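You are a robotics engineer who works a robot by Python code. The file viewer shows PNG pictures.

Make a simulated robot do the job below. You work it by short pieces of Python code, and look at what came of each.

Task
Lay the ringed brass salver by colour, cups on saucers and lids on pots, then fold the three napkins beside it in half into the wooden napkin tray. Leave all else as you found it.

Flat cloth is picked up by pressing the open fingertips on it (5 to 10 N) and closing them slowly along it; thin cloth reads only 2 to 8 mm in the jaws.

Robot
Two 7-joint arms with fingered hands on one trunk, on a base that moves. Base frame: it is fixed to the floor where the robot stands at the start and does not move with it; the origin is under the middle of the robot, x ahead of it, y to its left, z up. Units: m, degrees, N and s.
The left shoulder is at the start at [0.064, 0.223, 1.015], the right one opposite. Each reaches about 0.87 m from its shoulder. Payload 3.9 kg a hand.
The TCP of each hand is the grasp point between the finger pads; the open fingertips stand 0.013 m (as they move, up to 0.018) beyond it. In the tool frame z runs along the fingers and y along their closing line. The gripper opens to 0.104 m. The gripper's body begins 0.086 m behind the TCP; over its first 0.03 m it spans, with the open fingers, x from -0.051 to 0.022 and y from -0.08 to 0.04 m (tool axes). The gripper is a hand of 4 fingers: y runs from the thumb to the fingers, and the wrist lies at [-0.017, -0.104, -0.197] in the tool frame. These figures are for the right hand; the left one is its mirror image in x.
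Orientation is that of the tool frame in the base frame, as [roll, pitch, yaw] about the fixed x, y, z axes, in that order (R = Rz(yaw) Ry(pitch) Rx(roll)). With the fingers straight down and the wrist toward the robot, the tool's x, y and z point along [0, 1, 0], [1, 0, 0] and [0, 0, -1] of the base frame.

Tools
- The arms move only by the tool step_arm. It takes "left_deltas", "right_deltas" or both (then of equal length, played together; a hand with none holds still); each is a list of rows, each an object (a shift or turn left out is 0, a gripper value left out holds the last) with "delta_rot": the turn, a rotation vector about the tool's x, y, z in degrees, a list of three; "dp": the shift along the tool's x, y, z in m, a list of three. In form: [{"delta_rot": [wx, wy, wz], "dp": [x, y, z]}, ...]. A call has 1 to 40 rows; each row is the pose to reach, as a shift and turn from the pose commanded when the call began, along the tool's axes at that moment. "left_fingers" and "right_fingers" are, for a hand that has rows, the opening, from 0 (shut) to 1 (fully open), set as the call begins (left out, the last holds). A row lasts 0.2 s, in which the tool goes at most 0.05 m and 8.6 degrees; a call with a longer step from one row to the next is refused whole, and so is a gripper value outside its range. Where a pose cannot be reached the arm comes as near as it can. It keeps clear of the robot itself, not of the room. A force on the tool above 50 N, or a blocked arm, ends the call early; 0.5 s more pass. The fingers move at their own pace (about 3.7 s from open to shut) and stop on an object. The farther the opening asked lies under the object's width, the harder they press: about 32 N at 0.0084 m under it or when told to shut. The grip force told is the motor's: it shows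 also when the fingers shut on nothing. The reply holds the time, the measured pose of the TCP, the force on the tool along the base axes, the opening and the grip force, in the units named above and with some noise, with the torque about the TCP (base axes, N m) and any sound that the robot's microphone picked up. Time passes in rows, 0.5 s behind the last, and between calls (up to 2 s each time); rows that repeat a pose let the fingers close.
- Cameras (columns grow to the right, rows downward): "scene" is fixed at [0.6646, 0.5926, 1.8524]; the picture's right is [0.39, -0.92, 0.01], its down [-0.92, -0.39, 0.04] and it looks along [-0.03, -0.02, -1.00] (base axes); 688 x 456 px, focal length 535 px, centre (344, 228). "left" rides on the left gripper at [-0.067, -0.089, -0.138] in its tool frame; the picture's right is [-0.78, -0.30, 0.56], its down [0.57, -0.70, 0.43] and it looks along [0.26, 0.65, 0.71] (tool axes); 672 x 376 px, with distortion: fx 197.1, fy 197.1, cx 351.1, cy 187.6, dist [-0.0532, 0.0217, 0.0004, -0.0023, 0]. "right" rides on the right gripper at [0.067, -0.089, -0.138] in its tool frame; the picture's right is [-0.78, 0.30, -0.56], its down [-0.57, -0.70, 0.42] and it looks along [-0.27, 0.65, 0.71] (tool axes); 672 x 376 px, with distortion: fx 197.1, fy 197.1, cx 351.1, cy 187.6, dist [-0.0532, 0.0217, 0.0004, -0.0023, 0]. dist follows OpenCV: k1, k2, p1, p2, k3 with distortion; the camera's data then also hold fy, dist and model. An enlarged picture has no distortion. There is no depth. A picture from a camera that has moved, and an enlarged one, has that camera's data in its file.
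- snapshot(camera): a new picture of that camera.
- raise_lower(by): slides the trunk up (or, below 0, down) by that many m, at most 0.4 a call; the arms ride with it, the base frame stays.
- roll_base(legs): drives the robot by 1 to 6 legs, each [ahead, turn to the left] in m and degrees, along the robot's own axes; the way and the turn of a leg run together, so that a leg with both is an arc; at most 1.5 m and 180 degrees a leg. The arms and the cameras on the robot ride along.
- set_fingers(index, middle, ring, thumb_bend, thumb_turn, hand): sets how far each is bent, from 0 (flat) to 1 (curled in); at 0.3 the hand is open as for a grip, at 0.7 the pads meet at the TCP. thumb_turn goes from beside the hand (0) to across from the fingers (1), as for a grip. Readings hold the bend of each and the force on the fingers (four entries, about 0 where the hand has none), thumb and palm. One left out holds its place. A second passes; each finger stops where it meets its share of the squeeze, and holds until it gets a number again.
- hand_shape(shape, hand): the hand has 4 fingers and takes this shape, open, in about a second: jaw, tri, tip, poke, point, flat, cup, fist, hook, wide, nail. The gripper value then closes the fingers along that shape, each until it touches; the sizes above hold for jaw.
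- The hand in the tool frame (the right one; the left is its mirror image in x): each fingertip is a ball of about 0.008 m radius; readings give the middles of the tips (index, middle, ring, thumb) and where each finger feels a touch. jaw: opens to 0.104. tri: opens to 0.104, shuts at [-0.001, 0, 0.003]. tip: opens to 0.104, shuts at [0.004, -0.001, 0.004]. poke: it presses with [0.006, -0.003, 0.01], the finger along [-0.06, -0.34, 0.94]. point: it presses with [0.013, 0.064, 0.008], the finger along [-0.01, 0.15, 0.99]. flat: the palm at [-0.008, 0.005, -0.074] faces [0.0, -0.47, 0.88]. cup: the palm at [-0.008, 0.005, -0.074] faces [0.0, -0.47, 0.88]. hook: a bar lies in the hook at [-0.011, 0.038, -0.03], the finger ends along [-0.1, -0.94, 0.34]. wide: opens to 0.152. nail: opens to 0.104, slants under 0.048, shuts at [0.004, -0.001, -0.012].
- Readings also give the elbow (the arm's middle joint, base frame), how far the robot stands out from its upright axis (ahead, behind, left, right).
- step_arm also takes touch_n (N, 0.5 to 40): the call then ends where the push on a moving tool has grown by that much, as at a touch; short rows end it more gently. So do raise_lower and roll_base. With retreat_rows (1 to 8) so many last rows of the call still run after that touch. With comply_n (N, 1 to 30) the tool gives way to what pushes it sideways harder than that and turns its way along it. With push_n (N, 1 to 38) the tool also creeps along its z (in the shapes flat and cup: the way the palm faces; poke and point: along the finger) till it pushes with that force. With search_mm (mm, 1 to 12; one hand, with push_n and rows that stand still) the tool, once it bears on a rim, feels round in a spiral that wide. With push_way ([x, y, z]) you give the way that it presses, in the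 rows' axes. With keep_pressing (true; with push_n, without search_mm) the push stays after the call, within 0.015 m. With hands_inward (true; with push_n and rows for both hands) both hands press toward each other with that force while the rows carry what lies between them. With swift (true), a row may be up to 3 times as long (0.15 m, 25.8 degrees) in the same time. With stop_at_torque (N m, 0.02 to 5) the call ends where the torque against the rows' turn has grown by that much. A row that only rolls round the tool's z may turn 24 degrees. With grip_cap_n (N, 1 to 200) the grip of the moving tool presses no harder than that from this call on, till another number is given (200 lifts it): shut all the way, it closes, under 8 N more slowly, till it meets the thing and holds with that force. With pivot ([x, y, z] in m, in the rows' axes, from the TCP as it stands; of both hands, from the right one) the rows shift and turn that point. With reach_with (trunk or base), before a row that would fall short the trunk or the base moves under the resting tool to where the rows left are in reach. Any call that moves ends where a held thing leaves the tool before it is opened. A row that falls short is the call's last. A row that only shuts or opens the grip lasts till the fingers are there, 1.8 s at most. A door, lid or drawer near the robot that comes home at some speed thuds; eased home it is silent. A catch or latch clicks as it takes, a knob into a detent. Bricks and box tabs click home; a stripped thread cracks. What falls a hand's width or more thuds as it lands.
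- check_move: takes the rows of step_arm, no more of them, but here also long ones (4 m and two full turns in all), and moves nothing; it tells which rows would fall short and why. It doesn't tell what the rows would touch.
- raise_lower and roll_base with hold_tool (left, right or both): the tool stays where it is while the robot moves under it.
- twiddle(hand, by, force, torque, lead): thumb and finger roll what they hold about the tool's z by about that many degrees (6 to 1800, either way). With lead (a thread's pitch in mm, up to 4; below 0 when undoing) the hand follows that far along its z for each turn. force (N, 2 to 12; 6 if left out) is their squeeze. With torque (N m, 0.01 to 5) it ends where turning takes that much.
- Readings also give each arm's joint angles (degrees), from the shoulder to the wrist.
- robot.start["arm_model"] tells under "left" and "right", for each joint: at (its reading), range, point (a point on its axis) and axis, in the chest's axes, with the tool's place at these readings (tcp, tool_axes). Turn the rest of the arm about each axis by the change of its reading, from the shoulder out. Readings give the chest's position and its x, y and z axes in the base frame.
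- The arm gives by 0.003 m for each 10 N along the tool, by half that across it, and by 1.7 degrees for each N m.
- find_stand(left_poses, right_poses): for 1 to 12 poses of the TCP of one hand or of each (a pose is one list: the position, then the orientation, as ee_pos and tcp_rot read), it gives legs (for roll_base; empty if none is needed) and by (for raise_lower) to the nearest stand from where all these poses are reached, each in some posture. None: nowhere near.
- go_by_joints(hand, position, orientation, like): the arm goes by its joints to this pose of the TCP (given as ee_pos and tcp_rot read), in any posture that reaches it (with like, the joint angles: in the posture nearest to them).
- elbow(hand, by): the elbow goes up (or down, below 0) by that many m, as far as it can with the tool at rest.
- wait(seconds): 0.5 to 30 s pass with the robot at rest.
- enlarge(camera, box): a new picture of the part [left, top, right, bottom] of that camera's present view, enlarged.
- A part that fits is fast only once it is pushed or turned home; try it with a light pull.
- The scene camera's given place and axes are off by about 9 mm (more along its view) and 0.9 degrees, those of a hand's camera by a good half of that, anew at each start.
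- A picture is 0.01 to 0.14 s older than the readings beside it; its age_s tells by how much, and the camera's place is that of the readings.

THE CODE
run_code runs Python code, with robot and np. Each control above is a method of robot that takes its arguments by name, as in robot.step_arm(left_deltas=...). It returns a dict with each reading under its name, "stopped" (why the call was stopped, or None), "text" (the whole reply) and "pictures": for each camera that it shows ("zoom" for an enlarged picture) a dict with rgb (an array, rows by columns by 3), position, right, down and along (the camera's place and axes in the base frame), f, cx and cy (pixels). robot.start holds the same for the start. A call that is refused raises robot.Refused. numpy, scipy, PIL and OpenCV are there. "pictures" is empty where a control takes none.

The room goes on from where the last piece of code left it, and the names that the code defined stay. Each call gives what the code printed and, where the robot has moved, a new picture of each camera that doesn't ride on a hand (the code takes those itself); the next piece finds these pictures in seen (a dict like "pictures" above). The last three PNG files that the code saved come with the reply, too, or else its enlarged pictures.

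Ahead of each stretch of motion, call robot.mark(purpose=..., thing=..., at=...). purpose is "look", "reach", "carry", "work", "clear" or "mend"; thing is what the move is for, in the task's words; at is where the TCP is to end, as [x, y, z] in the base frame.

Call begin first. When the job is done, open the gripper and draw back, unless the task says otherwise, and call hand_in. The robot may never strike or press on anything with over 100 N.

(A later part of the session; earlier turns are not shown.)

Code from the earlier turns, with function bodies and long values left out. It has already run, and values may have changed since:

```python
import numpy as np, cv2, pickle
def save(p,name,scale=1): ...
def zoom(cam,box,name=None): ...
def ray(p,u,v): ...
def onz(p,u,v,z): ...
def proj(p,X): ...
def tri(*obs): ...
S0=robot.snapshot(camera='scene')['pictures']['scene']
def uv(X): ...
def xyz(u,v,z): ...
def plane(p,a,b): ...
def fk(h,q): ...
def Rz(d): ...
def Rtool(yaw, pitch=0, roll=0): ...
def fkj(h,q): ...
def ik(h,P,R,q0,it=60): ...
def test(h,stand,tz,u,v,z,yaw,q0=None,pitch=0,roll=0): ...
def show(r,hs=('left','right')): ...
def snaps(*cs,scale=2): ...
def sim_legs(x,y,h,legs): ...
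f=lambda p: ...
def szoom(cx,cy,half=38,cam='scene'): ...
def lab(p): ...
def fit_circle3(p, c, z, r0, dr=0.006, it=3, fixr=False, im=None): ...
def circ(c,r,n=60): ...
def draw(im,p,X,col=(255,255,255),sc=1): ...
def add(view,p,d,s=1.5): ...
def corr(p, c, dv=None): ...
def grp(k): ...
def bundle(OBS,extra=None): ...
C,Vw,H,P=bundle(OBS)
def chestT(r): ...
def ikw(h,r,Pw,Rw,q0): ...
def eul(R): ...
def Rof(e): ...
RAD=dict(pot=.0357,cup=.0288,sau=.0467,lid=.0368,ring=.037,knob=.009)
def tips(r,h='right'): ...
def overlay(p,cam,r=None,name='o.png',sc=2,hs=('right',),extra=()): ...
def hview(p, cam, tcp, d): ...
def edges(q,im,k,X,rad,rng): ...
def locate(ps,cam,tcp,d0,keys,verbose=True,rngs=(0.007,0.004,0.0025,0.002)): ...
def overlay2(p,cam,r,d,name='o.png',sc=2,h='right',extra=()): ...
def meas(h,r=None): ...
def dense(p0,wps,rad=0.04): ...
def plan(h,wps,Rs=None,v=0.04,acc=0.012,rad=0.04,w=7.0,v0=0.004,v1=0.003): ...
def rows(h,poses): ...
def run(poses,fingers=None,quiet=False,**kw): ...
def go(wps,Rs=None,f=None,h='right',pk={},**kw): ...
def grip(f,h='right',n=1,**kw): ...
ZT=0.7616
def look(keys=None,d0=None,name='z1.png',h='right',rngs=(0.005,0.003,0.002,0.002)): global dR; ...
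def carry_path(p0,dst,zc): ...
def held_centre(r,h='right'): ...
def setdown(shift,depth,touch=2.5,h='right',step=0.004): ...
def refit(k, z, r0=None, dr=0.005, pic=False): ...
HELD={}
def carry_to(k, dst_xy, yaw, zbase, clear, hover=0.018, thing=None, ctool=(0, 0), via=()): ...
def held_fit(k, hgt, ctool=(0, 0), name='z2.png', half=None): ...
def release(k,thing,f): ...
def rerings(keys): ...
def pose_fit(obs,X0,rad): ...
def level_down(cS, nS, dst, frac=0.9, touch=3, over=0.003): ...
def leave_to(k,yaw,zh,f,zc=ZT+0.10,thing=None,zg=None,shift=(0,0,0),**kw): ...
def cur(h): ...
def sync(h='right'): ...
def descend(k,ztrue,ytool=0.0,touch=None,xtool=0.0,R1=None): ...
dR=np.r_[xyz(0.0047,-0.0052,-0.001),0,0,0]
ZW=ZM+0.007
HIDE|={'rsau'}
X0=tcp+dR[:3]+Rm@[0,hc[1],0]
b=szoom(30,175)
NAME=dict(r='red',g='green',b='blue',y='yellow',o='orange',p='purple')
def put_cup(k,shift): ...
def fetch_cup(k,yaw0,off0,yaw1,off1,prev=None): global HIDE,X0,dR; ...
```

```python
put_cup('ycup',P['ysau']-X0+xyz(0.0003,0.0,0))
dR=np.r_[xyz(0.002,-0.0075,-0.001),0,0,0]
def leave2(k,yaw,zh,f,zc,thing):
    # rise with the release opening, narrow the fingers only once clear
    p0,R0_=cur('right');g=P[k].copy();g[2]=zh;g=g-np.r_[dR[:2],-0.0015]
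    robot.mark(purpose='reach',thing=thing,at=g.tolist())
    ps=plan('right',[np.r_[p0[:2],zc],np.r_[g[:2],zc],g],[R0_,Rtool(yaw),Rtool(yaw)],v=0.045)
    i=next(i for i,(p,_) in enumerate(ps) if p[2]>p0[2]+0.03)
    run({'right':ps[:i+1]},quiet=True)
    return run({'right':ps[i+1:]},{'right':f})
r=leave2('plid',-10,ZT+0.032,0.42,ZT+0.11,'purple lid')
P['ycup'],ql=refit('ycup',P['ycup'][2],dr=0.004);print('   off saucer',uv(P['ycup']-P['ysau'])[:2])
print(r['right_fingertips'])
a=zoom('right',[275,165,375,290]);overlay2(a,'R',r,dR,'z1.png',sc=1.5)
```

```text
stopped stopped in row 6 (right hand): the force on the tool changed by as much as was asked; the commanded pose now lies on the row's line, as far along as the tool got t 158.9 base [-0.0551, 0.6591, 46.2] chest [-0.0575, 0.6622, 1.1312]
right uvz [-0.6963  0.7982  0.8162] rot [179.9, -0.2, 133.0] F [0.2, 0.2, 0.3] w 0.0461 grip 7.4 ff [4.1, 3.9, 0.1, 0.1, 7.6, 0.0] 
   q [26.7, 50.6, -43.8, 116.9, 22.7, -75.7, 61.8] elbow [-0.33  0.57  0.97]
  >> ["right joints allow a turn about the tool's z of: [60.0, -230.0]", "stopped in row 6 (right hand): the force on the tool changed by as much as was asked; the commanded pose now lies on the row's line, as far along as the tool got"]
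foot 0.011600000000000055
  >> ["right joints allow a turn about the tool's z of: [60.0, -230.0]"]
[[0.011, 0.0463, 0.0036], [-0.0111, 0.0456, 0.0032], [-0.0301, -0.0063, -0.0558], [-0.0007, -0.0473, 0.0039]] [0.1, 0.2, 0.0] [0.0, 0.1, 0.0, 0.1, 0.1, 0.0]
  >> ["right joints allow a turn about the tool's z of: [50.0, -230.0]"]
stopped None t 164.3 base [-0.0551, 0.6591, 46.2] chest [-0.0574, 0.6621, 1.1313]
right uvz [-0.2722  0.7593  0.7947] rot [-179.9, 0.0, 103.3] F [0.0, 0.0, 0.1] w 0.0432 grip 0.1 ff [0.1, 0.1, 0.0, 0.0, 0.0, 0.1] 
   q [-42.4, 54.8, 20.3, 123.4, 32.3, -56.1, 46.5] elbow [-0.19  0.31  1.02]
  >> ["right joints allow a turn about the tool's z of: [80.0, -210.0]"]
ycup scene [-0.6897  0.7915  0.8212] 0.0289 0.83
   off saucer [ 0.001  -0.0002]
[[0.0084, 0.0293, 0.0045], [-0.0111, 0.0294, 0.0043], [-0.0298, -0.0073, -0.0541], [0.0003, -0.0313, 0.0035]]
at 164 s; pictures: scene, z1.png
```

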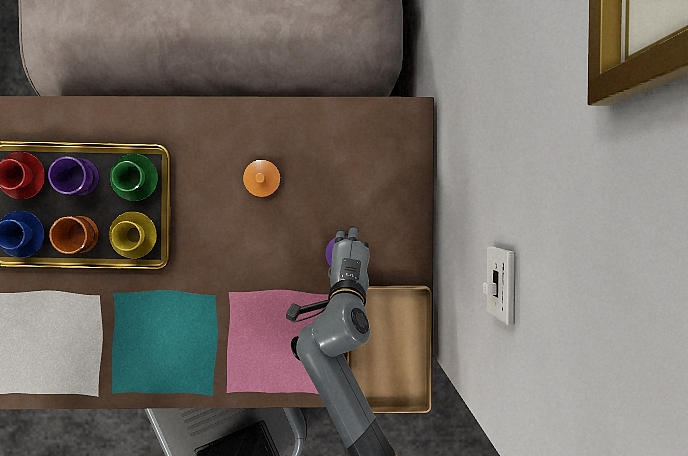

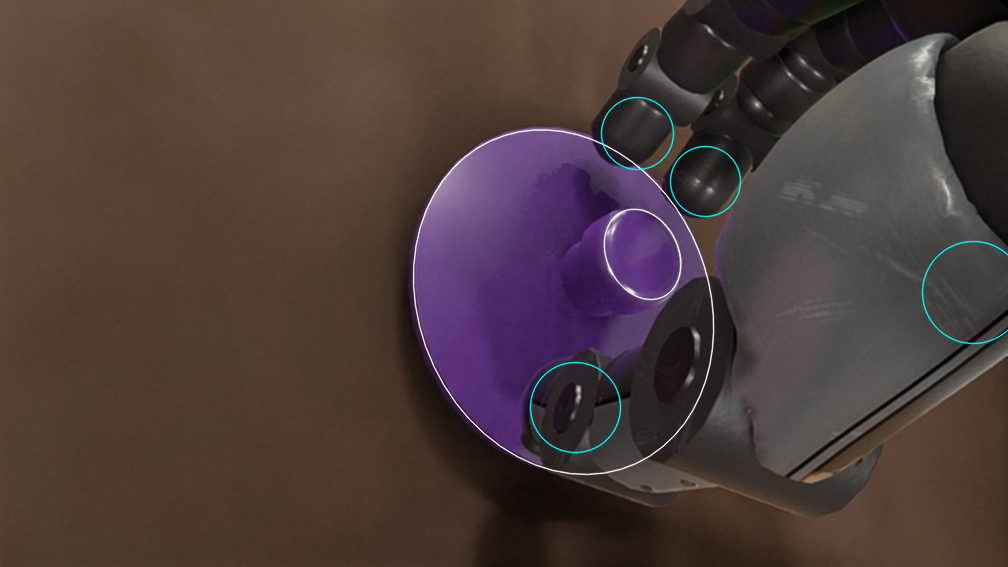

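```python
def carry_lid(k,yaw,off1):
    global dR,X0,a,b
    r=grip(0,grip_cap_n=8);print(r['right_fingertips'],r.get('right_touch'))
    assert r['right_width']>0.006
    HELD.update(hz=meas('right')[0][2]-ZT,dz=0.0)
    t=np.array(r['right_fingertips']);ct=[(t[0,0]+t[1,0])/4+t[3,0]/2,t[3,1]+0.0155];print('knob in tool',ct)
    dR=np.r_[xyz(*off1,-0.001),0,0,0];s=k[0]+'pot'
    r=carry_to(k,P[s],yaw,P[s][2],0.095,hover=0.010,thing=NAME[k[0]]+' lid',ctool=ct)
    tcp,Rm=meas('right');X0=tcp+dR[:3]+Rm@[*ct,0];X0[2]=tcp[2]-HELD['hz']+0.0097+dR[2]
    ex=[circ(X0,RAD['lid']),circ(X0+[0,0,0.0243],RAD['knob'])]
    a=zoom('right',[275,165,375,290]);overlay2(a,'R',r,dR,'z1.png',extra=ex,sc=2)
    b=szoom(*proj(corr(S0,C['S']),X0)[0]);overlay(b,'S',None,'z2.png',extra=ex,sc=2);print(uv(X0),uv(P[s]),r['right_fingertips'])
    return r
r=carry_lid('plid',25,(0.005,-0.0048))
```

```text
stopped None t 166.4 base [-0.0551, 0.6591, 46.2] chest [-0.0575, 0.6621, 1.1313]
right uvz [-0.272   0.7594  0.7957] rot [-180.0, 0.0, 102.8] F [-0.6, 0.0, 0.6] w 0.008 grip 6.2 ff [4.6, 1.9, 0.0, 0.1, 6.6, 0.0] 
   q [-42.3, 54.6, 20.3, 123.5, 32.0, -56.5, 47.1] elbow [-0.19  0.32  1.02]
  >> ["right joints allow a turn about the tool's z of: [80.0, -210.0]"]
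[[0.008, 0.0114, 0.0053], [-0.0111, 0.0109, 0.0038], [-0.0309, -0.0068, -0.0591], [-0.0017, -0.0175, 0.0027]] [[0.0035, 0.0066, 0.0058], [-0.008, 0.006, 0.0051], None, [-0.0006, -0.0107, 0.0043]]
knob in tool [np.float64(-0.0016250000000000001), np.float64(-0.0020000000000000018)]
stopped None t 171.1 base [-0.0551, 0.6591, 46.2] chest [-0.0574, 0.6625, 1.1317]
right uvz [-0.8094  0.9151  0.8628] rot [180.0, -0.1, 138.0] F [0.2, 0.4, -0.1] w 0.008 grip 8.1 ff [5.8, 2.3, 0.0, 0.0, 7.9, 0.0] 
   q [54.7, 35.1, -50.5, 80.8, 35.8, -68.7, 49.3] elbow [-0.46  0.64  1.02]
  >> ["right joints allow a turn about the tool's z of: [80.0, -80.0]"]
[-0.8021  0.9092  0.8374] [-0.8022  0.9088  0.8188] [[0.008, 0.0114, 0.0053], [-0.0111, 0.0114, 0.0032], [-0.0296, -0.0044, -0.064], [-0.0004, -0.0165, 0.0032]]
at 171 s; pictures: scene, z1.png, z2.png
```

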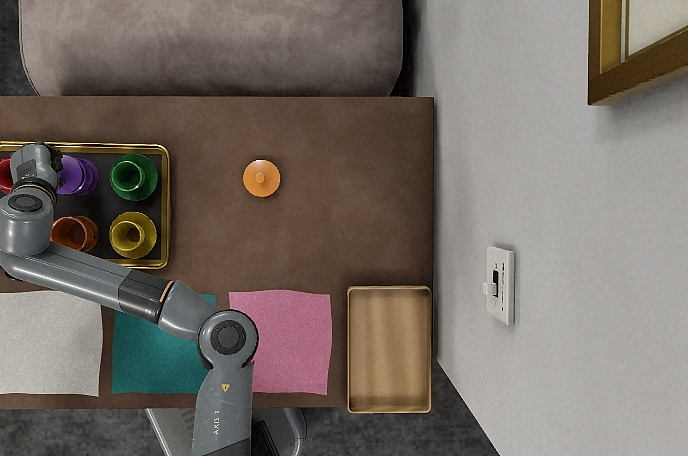

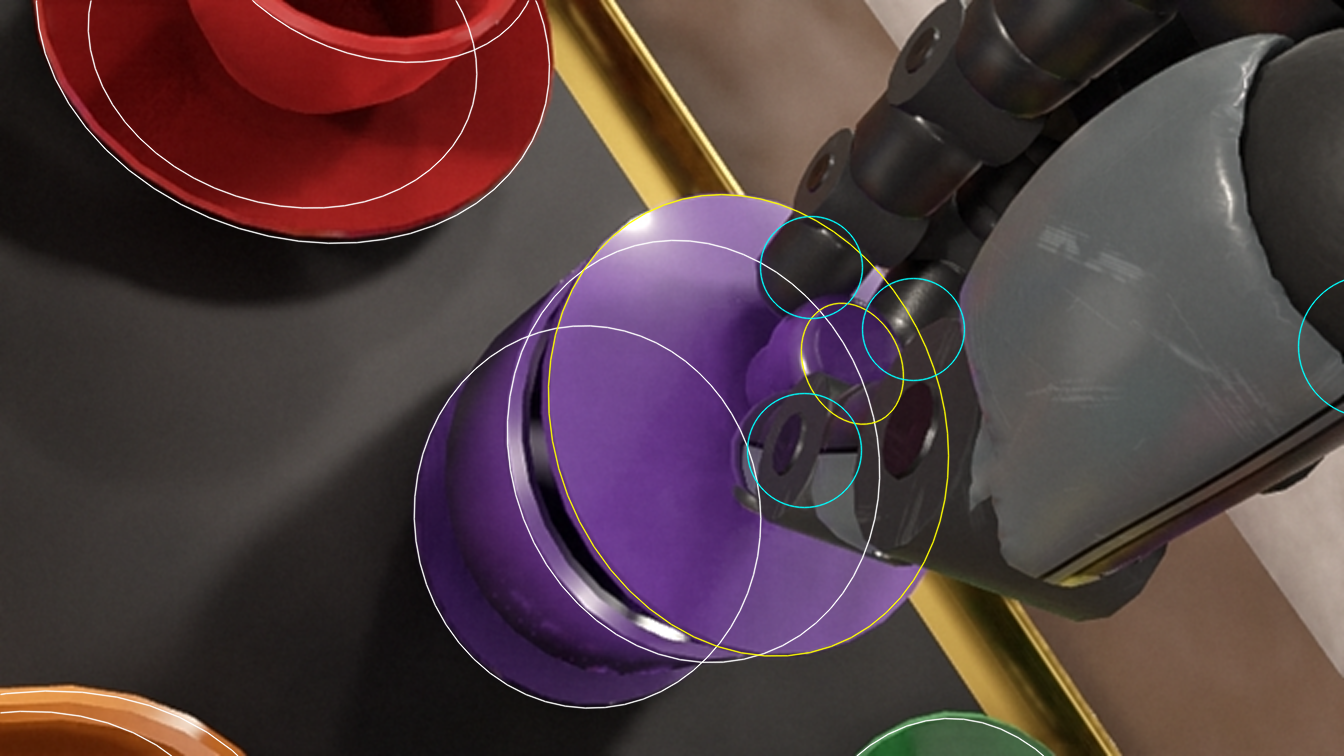

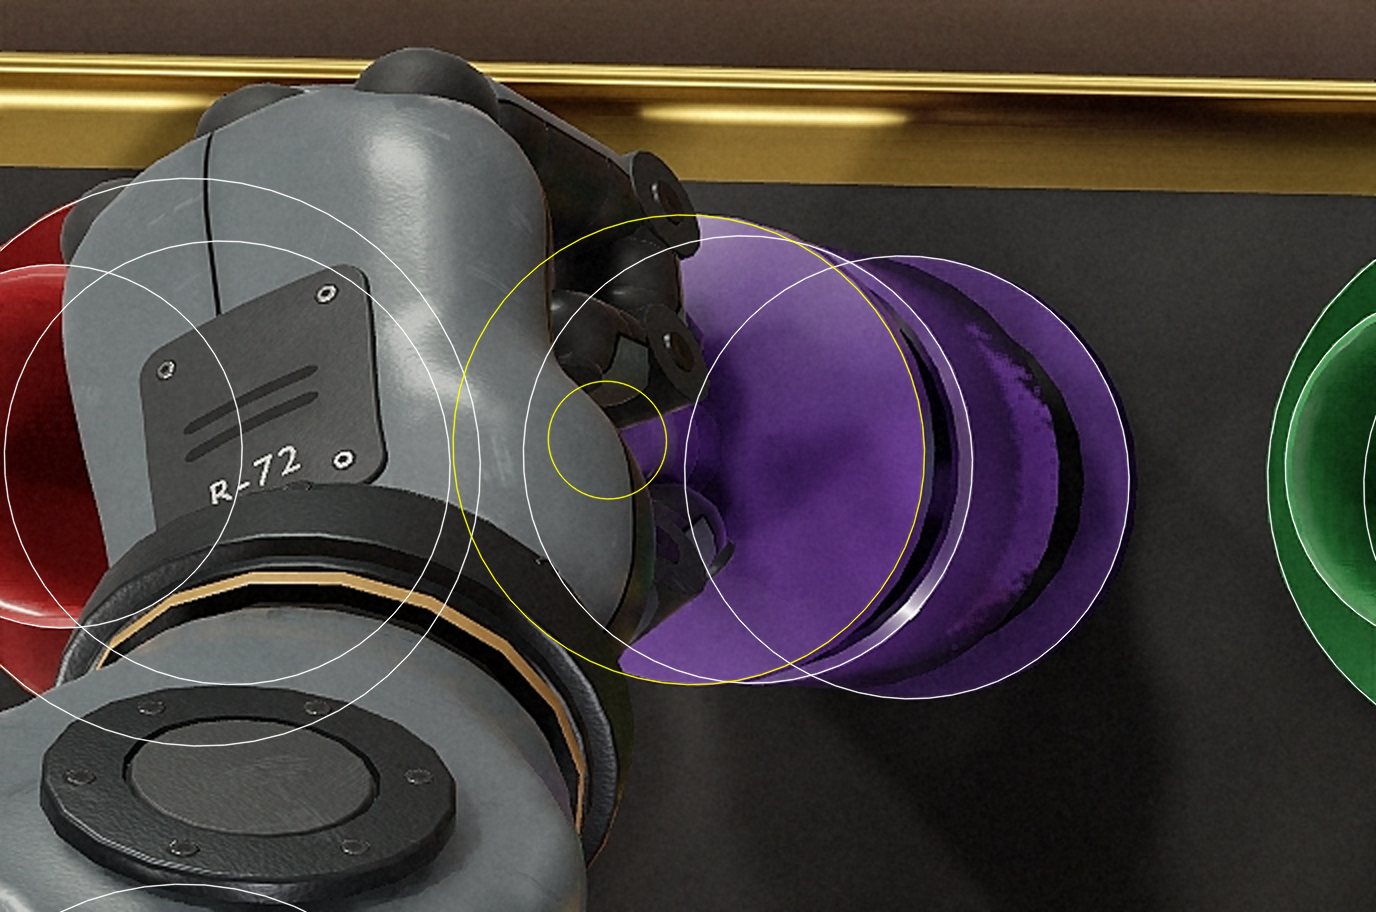

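```python
r=setdown(P['ppot']-X0+xyz(-0.0003,0,0),0.023,touch=3);fh=meas('right')[0][2]-HELD['hz']-P['ppot'][2];print('foot relative to pot rim',fh)
Xs=np.r_[P['ppot'][:2],P['ppot'][2]+0.0027];ex=[circ(Xs,RAD['lid'])]
a=zoom('right',[275,165,375,290]);overlay2(a,'R',r,dR,'z1.png',extra=ex,sc=1.5)
l=zoom('left',[520,0,630,60],'z2.png')
```

```text
stopped stopped in row 6 (right hand): the force on the tool changed by as much as was asked; the commanded pose now lies on the row's line, as far along as the tool got t 172.8 base [-0.0551, 0.6591, 46.2] chest [-0.0576, 0.6622, 1.1316]
right uvz [-0.8099  0.9142  0.8477] rot [180.0, -0.1, 138.0] F [-0.1, 0.2, 0.6] w 0.008 grip 7.9 ff [6.4, 2.4, 0.0, 0.0, 8.2, 0.0] 
   q [53.6, 34.3, -51.0, 79.7, 34.6, -67.2, 49.6] elbow [-0.46  0.63  1.01]
  >> ["right joints allow a turn about the tool's z of: [80.0, -80.0]", "stopped in row 6 (right hand): the force on the tool changed by as much as was asked; the commanded pose now lies on the row's line, as far along as the tool got"]
foot relative to pot rim -0.005199999999999982
at 173 s; pictures: scene, z1.png, z2.png
```

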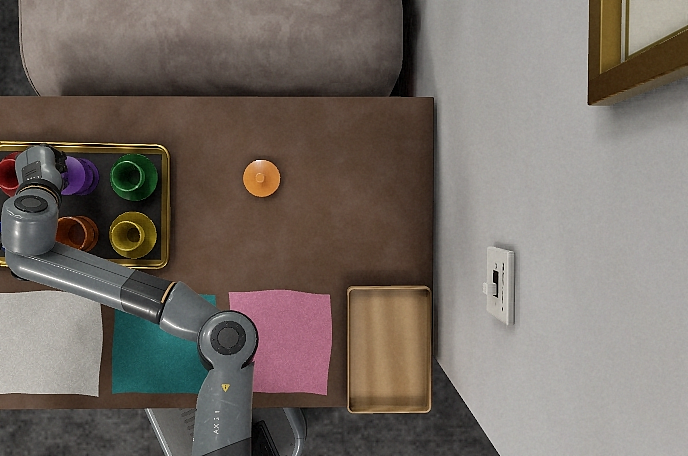

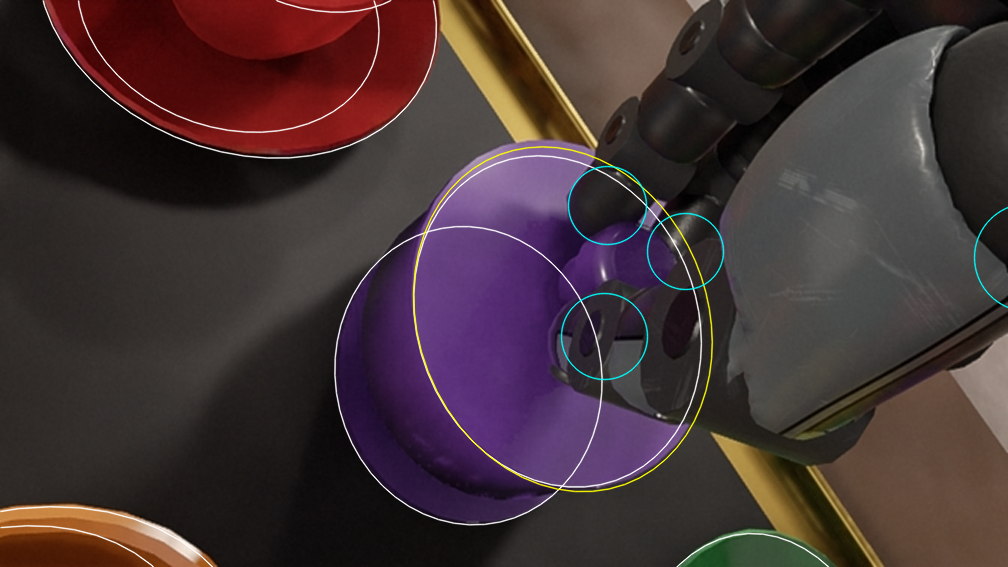

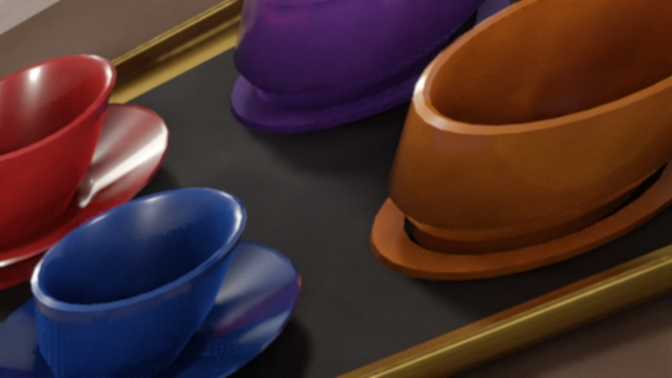

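```python
r=release('plid','purple lid',0.42);print(r['right_fingertips'],r['right_force'])
P['plid']=Xs.copy();P['pknob']=Xs+[0,0,0.0243]
dR=np.r_[xyz(0.004,-0.0075,-0.001),0,0,0]
r=leave_to('olid',5,ZT+0.032,0.42,zc=ZT+0.135,thing='orange lid')
P['plid'],ql=refit('plid',P['plid'][2],dr=0.004,pic='z3.png');print('   off pot',uv(P['plid']-P['ppot'])[:2])
HIDE={k for k in P if k!='olid'}-{'gsau','ysau'};look(name=None);print(uv(P['olid']-meas('right')[0]-dR[:3]))
assert np.linalg.norm((P['olid']-meas('right')[0]-dR[:3])[:2])<0.004
r=carry_lid('olid',25,(0.0043,-0.005))
```

```text
>> ["right joints allow a turn about the tool's z of: [80.0, -80.0]"]
[[0.0087, 0.03, 0.0039], [-0.011, 0.0291, 0.0036], [-0.0302, -0.0071, -0.0532], [0.0001, -0.0313, 0.0032]] [0.0, 0.3, 0.1]
stopped None t 177.8 base [-0.0551, 0.6591, 46.2] chest [-0.0573, 0.6625, 1.1323]
right uvz [-0.4397  0.9129  0.7953] rot [-179.9, 0.0, 118.1] F [-0.2, 0.1, 0.2] w 0.0435 grip 0.0 ff [0.0, 0.1, 0.0, 0.0, 0.0, 0.0] 
   q [8.3, 70.8, -23.4, 102.7, 39.5, -54.1, 51.8] elbow [-0.23  0.51  1.03]
  >> ["right joints allow a turn about the tool's z of: [160.0, -120.0]"]
plid scene [-0.802   0.9085  0.8215] 0.0369 1.0
   off pot [ 0.0002 -0.0003]
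offset uvz [ 0.0052 -0.0055 -0.006 ] rot [-0.01  0.02  0.  ] [('olid', 41, 1.0), ('olid', 43, 0.95)]
[-0.0013 -0.0027 -0.018 ]
stopped None t 179.9 base [-0.0551, 0.6591, 46.2] chest [-0.0575, 0.6624, 1.1323]
right uvz [-0.4397  0.9126  0.7958] rot [-179.9, 0.0, 118.1] F [0.0, 0.1, 0.3] w 0.0099 grip 6.0 ff [3.7, 2.2, 0.0, 0.1, 5.8, 0.0] 
   q [8.3, 70.8, -23.4, 102.7, 39.5, -54.1, 51.8] elbow [-0.23  0.51  1.03]
  >> ["right joints allow a turn about the tool's z of: [160.0, -120.0]"]
[[0.0081, 0.0108, 0.0036], [-0.0103, 0.0118, 0.004], [-0.0295, -0.0067, -0.059], [0.0002, -0.018, 0.0025]] [[0.0041, 0.0062, 0.0041], [-0.0084, 0.0069, 0.0043], None, [-0.0009, -0.0111, 0.0037]]
knob in tool [np.float64(-0.00045000000000000015), np.float64(-0.0024999999999999988)]
stopped None t 183.7 base [-0.0551, 0.6591, 46.2] chest [-0.0574, 0.6626, 1.1318]
right uvz [-0.8079  0.8003  0.8629] rot [-180.0, -0.1, 138.2] F [-0.2, 0.3, -0.6] w 0.0086 grip 7.9 ff [4.5, 3.0, 0.1, 0.0, 7.3, 0.1] 
   q [45.9, 39.6, -52.3, 106.2, 28.3, -80.4, 62.4] elbow [-0.42  0.62  0.99]
  >> ["right joints allow a turn about the tool's z of: [120.0, -150.0]"]
[-0.8022  0.7932  0.8374] [-0.8022  0.7933  0.8188] [[0.0078, 0.0106, 0.0052], [-0.0103, 0.0118, 0.004], [-0.0298, -0.0042, -0.0637], [-0.0002, -0.0162, 0.003]]
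at 184 s; pictures: scene, z3.png, z1.png, z2.png
```

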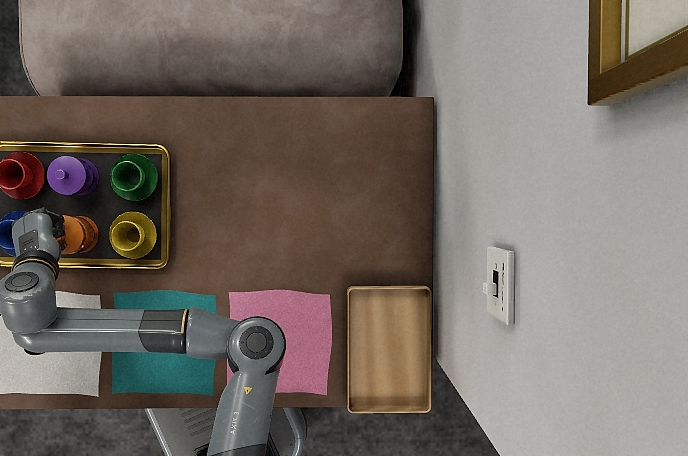

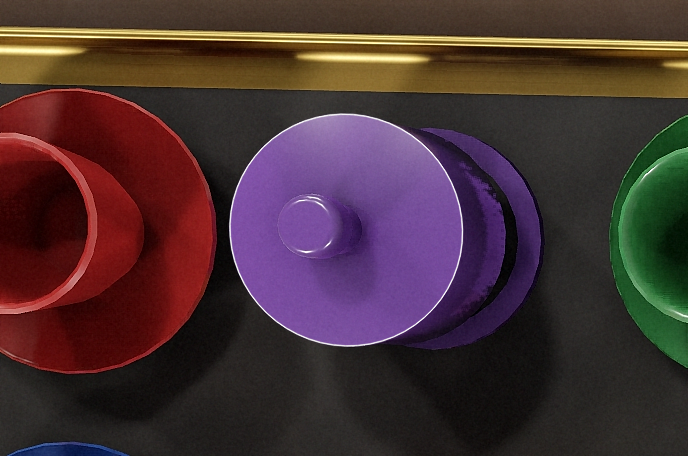

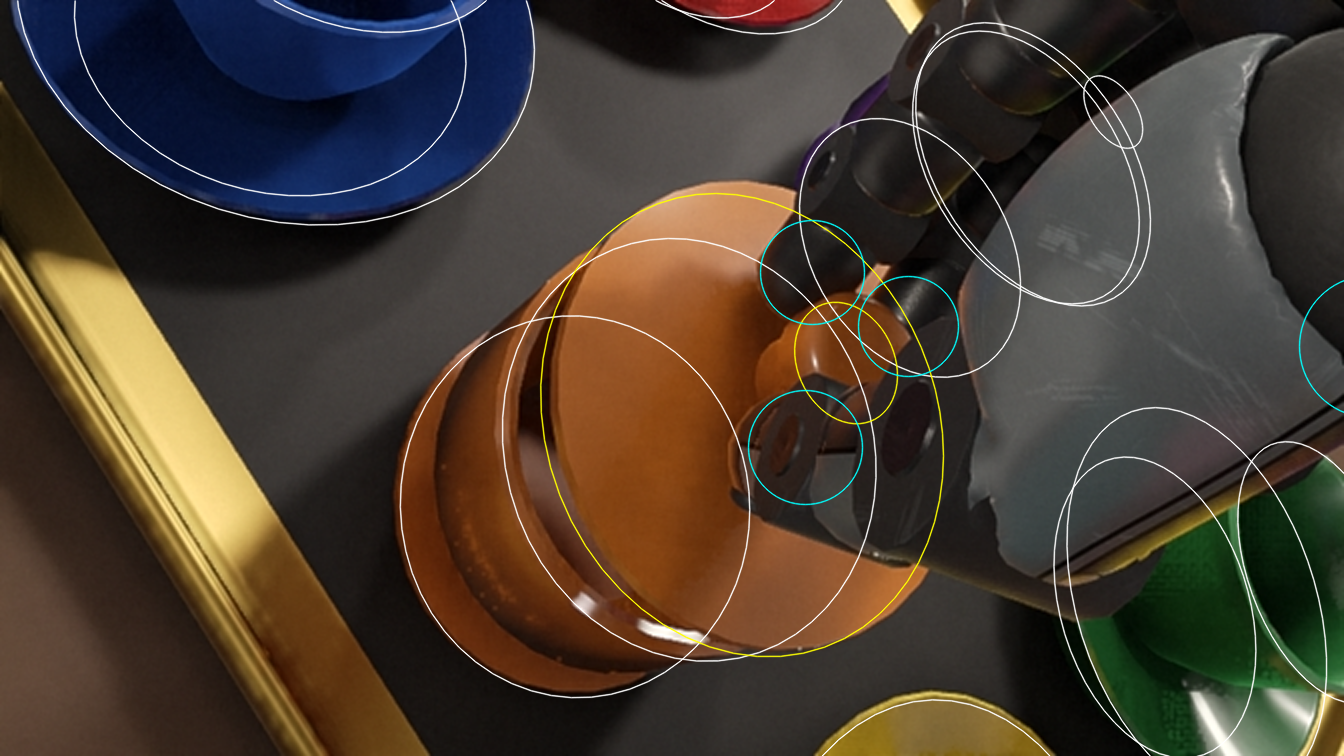

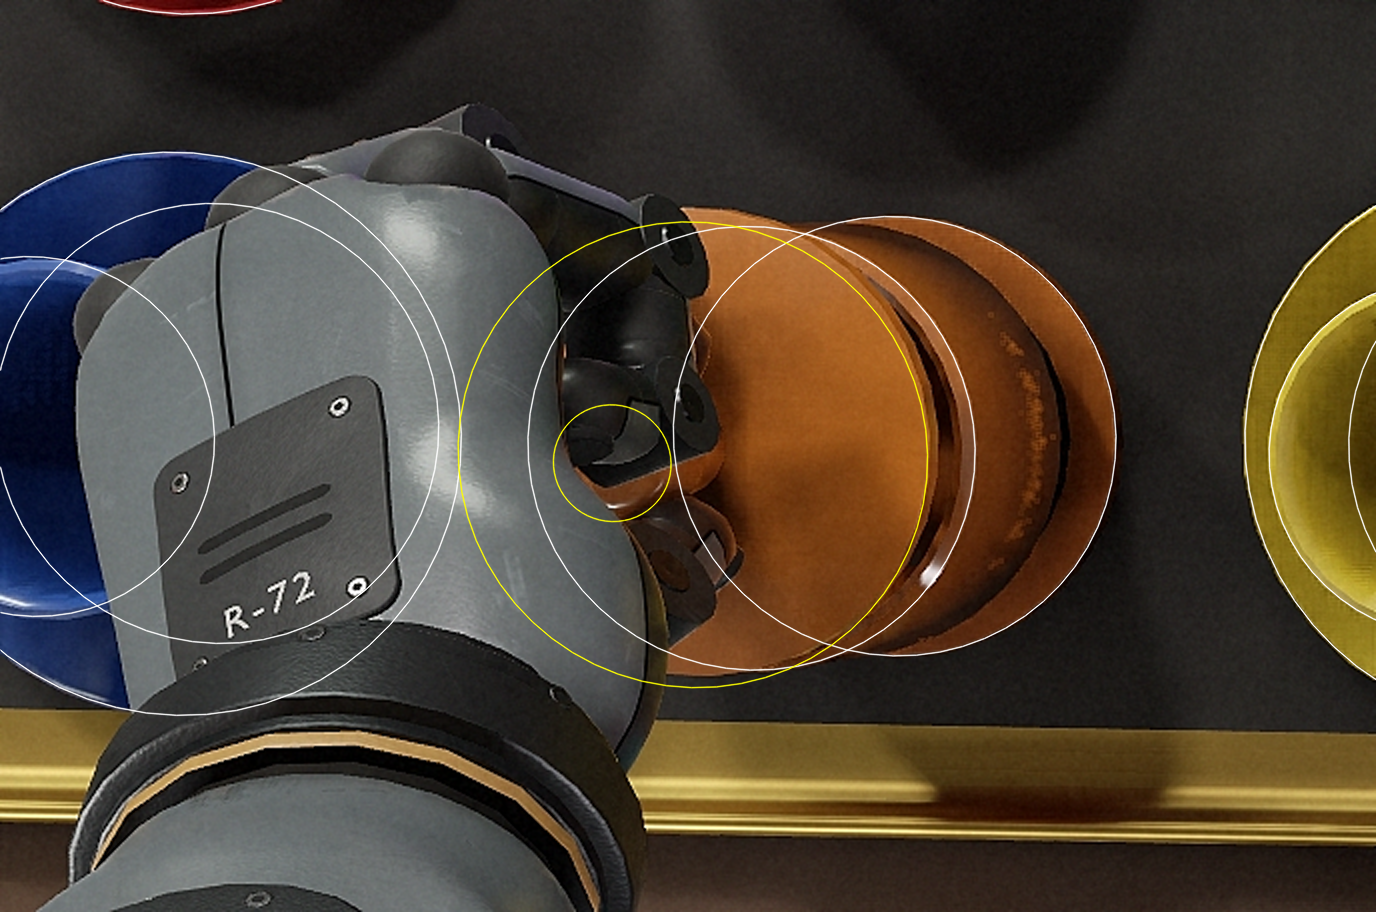

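```python
r=setdown(P['opot']-X0+xyz(-0.0008,-0.002,0),0.023,touch=3);fh=meas('right')[0][2]-HELD['hz']-P['opot'][2];print('foot relative to pot rim',fh)
Xs=np.r_[P['opot'][:2],P['opot'][2]+0.0027];ex=[circ(Xs,RAD['lid'])]
if fh<-0.0035:
    r=release('olid','orange lid',0.42);P['olid']=Xs.copy();P['oknob']=Xs+[0,0,0.0243]
a=zoom('right',[275,165,375,290]);overlay2(a,'R',r,dR,'z1.png',extra=ex,sc=1.5)
l=zoom('left',[560,0,672,60],'z2.png')
```

```text
stopped stopped in row 6 (right hand): the force on the tool changed by as much as was asked; the commanded pose now lies on the row's line, as far along as the tool got t 185.7 base [-0.0551, 0.6591, 46.2] chest [-0.0577, 0.6623, 1.1315]
right uvz [-0.809   0.7982  0.8441] rot [-180.0, -0.1, 138.2] F [-0.4, 0.4, 0.7] w 0.0086 grip 7.7 ff [4.8, 3.1, 0.1, 0.0, 7.8, 0.0] 
   q [44.5, 38.9, -53.5, 105.0, 26.4, -78.5, 62.9] elbow [-0.42  0.61  0.99]
  >> ["right joints allow a turn about the tool's z of: [60.0, -150.0]", "stopped in row 6 (right hand): the force on the tool changed by as much as was asked; the commanded pose now lies on the row's line, as far along as the tool got"]
foot relative to pot rim -0.008900000000000019
  >> ["right joints allow a turn about the tool's z of: [60.0, -150.0]"]
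at 187 s; pictures: scene, z1.png, z2.png
```

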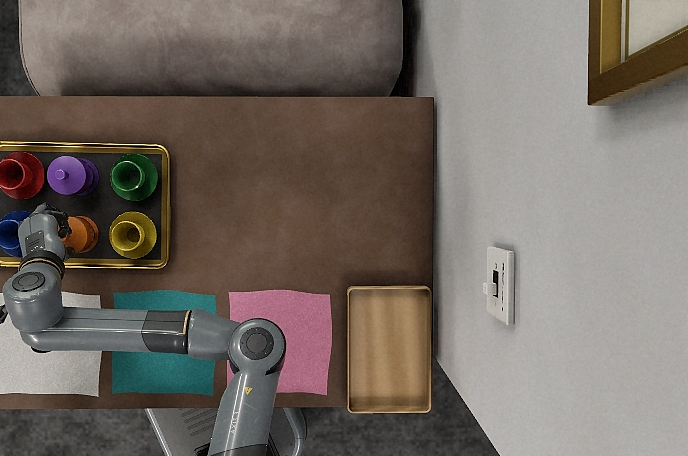

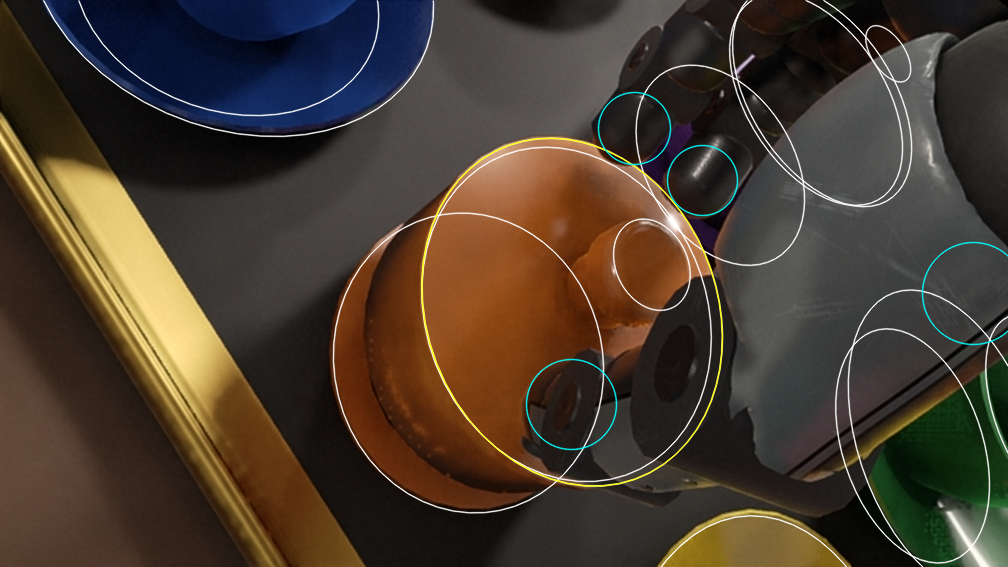

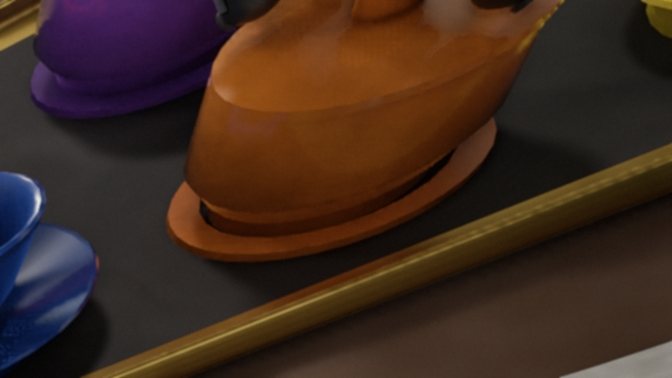

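```python
def pair(cu,cv,z,yaw,d,splay=0,tilt=0,pitch=0):
    ax=Rz(23+yaw)@np.array([0,-1.,0]);c=xyz(cu,cv,z)
    # tilt>0: wrists lean outward
    return {'left':(c-ax*d,Rtool(yaw-splay,pitch,-tilt)),'right':(c+ax*d,Rtool(yaw+splay,pitch,tilt))}
pp=pair(-0.8756,0.567,0.80,0,0.08,0,8)
for h in pp: print(h,'wrist',uv(pp[h][0]+pp[h][1]@[0.017 if h=='left' else -0.017,-0.104,-0.197]))
cur('left');cur('right')
def chk(seq):
    a={h+'_deltas':rows(h,[s[h] for s in seq]) for h in ('left','right')}
    t=robot.check_move(**a)['text'];return [l[:330] for l in t.split('\n') if 'fingertips' not in l]
for d,sp,ti in [(0.12,0,0),(0.10,0,0),(0.09,0,0),(0.08,0,0),(0.08,0,8),(0.08,10,0),(0.08,6,5),(0.075,10,6),(0.07,15,6)]:
    print(d,sp,ti,chk([pair(-0.8756,0.567,0.92,0,0.14),pair(-0.8756,0.567,0.85,0,d,sp,ti),pair(-0.8756,0.567,0.78,0,d,sp,ti)]))
```

```text
left wrist [-0.9999  0.463   0.9927]
right wrist [-0.7513  0.463   0.9927]
0.12 0 0 ['right hand would fall short: row 1, 2 (row 1: joint 4, 6 at its end (1 is at the shoulder); short by 0.038 m and 4.0 degrees; another posture of the arm reaches the last pose; with reach_with the robot looks for a place from which the rows are in reach)']
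0.1 0 0 ['right hand would fall short: row 1 (row 1: joint 4, 6 at its end (1 is at the shoulder); short by 0.038 m and 4.0 degrees; another posture of the arm reaches the last pose; with reach_with the robot looks for a place from which the rows are in reach)']
0.09 0 0 ['right hand would fall short: row 1 (row 1: joint 4, 6 at its end (1 is at the shoulder); short by 0.038 m and 4.0 degrees; another posture of the arm reaches the last pose; with reach_with the robot looks for a place from which the rows are in reach)']
0.08 0 0 ['right hand would fall short: row 1 (row 1: joint 4, 6 at its end (1 is at the shoulder); short by 0.038 m and 4.0 degrees; another posture of the arm reaches the last pose; with reach_with the robot looks for a place from which the rows are in reach)']
0.08 0 8 ['right hand would fall short: row 1 (row 1: joint 4, 6 at its end (1 is at the shoulder); short by 0.038 m and 4.0 degrees; another posture of the arm reaches the last pose; with reach_with the robot looks for a place from which the rows are in reach)']
0.08 10 0 ['right hand would fall short: row 1 (row 1: joint 4, 6 at its end (1 is at the shoulder); short by 0.038 m and 4.0 degrees; another posture of the arm reaches the last pose; with reach_with the robot looks for a place from which the rows are in reach)']
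0.08 6 5 ['right hand would fall short: row 1 (row 1: joint 4, 6 at its end (1 is at the shoulder); short by 0.038 m and 4.0 degrees; another posture of the arm reaches the last pose; with reach_with the robot looks for a place from which the rows are in reach)']
0.075 10 6 ['right hand would fall short: row 1 (row 1: joint 4, 6 at its end (1 is at the shoulder); short by 0.038 m and 4.0 degrees; another posture of the arm reaches the last pose; with reach_with the robot looks for a place from which the rows are in reach)']
0.07 15 6 ['right hand would fall short: row 1 (row 1: joint 4, 6 at its end (1 is at the shoulder); short by 0.038 m and 4.0 degrees; another posture of the arm reaches the last pose; with reach_with the robot looks for a place from which the rows are in reach)']
at 187 s; pictures: scene
```

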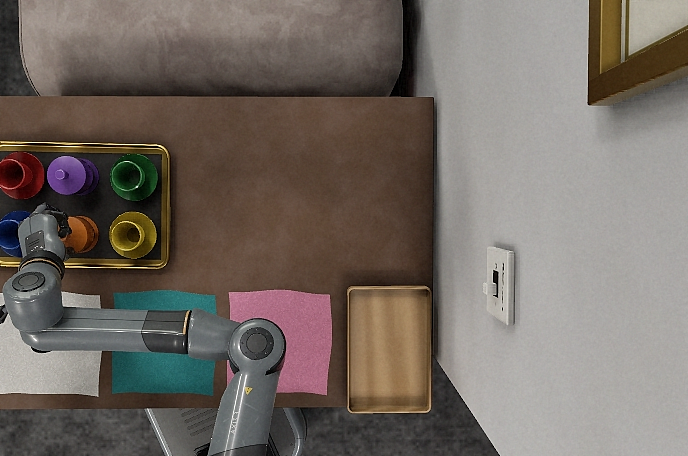

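```python
for d in (0.07,0.06,0.05,0.03,0.0):
    print(d,chk([pair(-0.8756,0.62,0.86,15,0.14),pair(-0.8756,0.62,0.82,15,d)]))
b=zoom('scene',[0,220,150,380]);save(b,'z1.png',2)
qb=corr(b,C['S']);tcp,Rm=meas('right')
for t in ([.067,-.089,-.138],[-.017,-.104,-.197]): print(proj(qb,tcp+dR[:3]+Rm@t)*2)
```

```text
0.07 ['left hand would fall short: row 2 (row 2: joint 1, 2 at its end (1 is at the shoulder); short by 0.027 m and 0.0 degrees; another posture of the arm reaches the last pose; with reach_with the robot looks for a place from which the rows are in reach)']
0.06 ['left hand would fall short: row 2 (row 2: joint 1, 2 at its end (1 is at the shoulder); short by 0.034 m and 0.0 degrees; another posture of the arm reaches the last pose; with reach_with the robot looks for a place from which the rows are in reach)']
0.05 ['left hand would fall short: row 2 (row 2: joint 1, 2 at its end (1 is at the shoulder); short by 0.042 m and 0.0 degrees; another posture of the arm reaches the last pose; with reach_with the robot looks for a place from which the rows are in reach)']
0.03 ['left hand would fall short: row 2 (row 2: joint 1, 2 at its end (1 is at the shoulder); short by 0.058 m and 0.0 degrees; another posture of the arm reaches the last pose; with reach_with the robot looks for a place from which the rows are in reach)']
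0.0 ['left hand would fall short: row 2 (row 2: joint 1, 2 at its end (1 is at the shoulder); short by 0.084 m and 0.0 degrees; another posture of the arm reaches the last pose; with reach_with the robot looks for a place from which the rows are in reach)', 'right hand would fall short: row 2 (row 2: the arm would meet the other arm; short by 0.021 m and 0.0 degrees; another posture of the arm reaches the last pose; with reach_with the robot looks for a place from which the rows are in reach)']
[[ 25.889  495.8875]]
[[197.8899 452.0888]]
at 187 s; pictures: scene, z1.png
```

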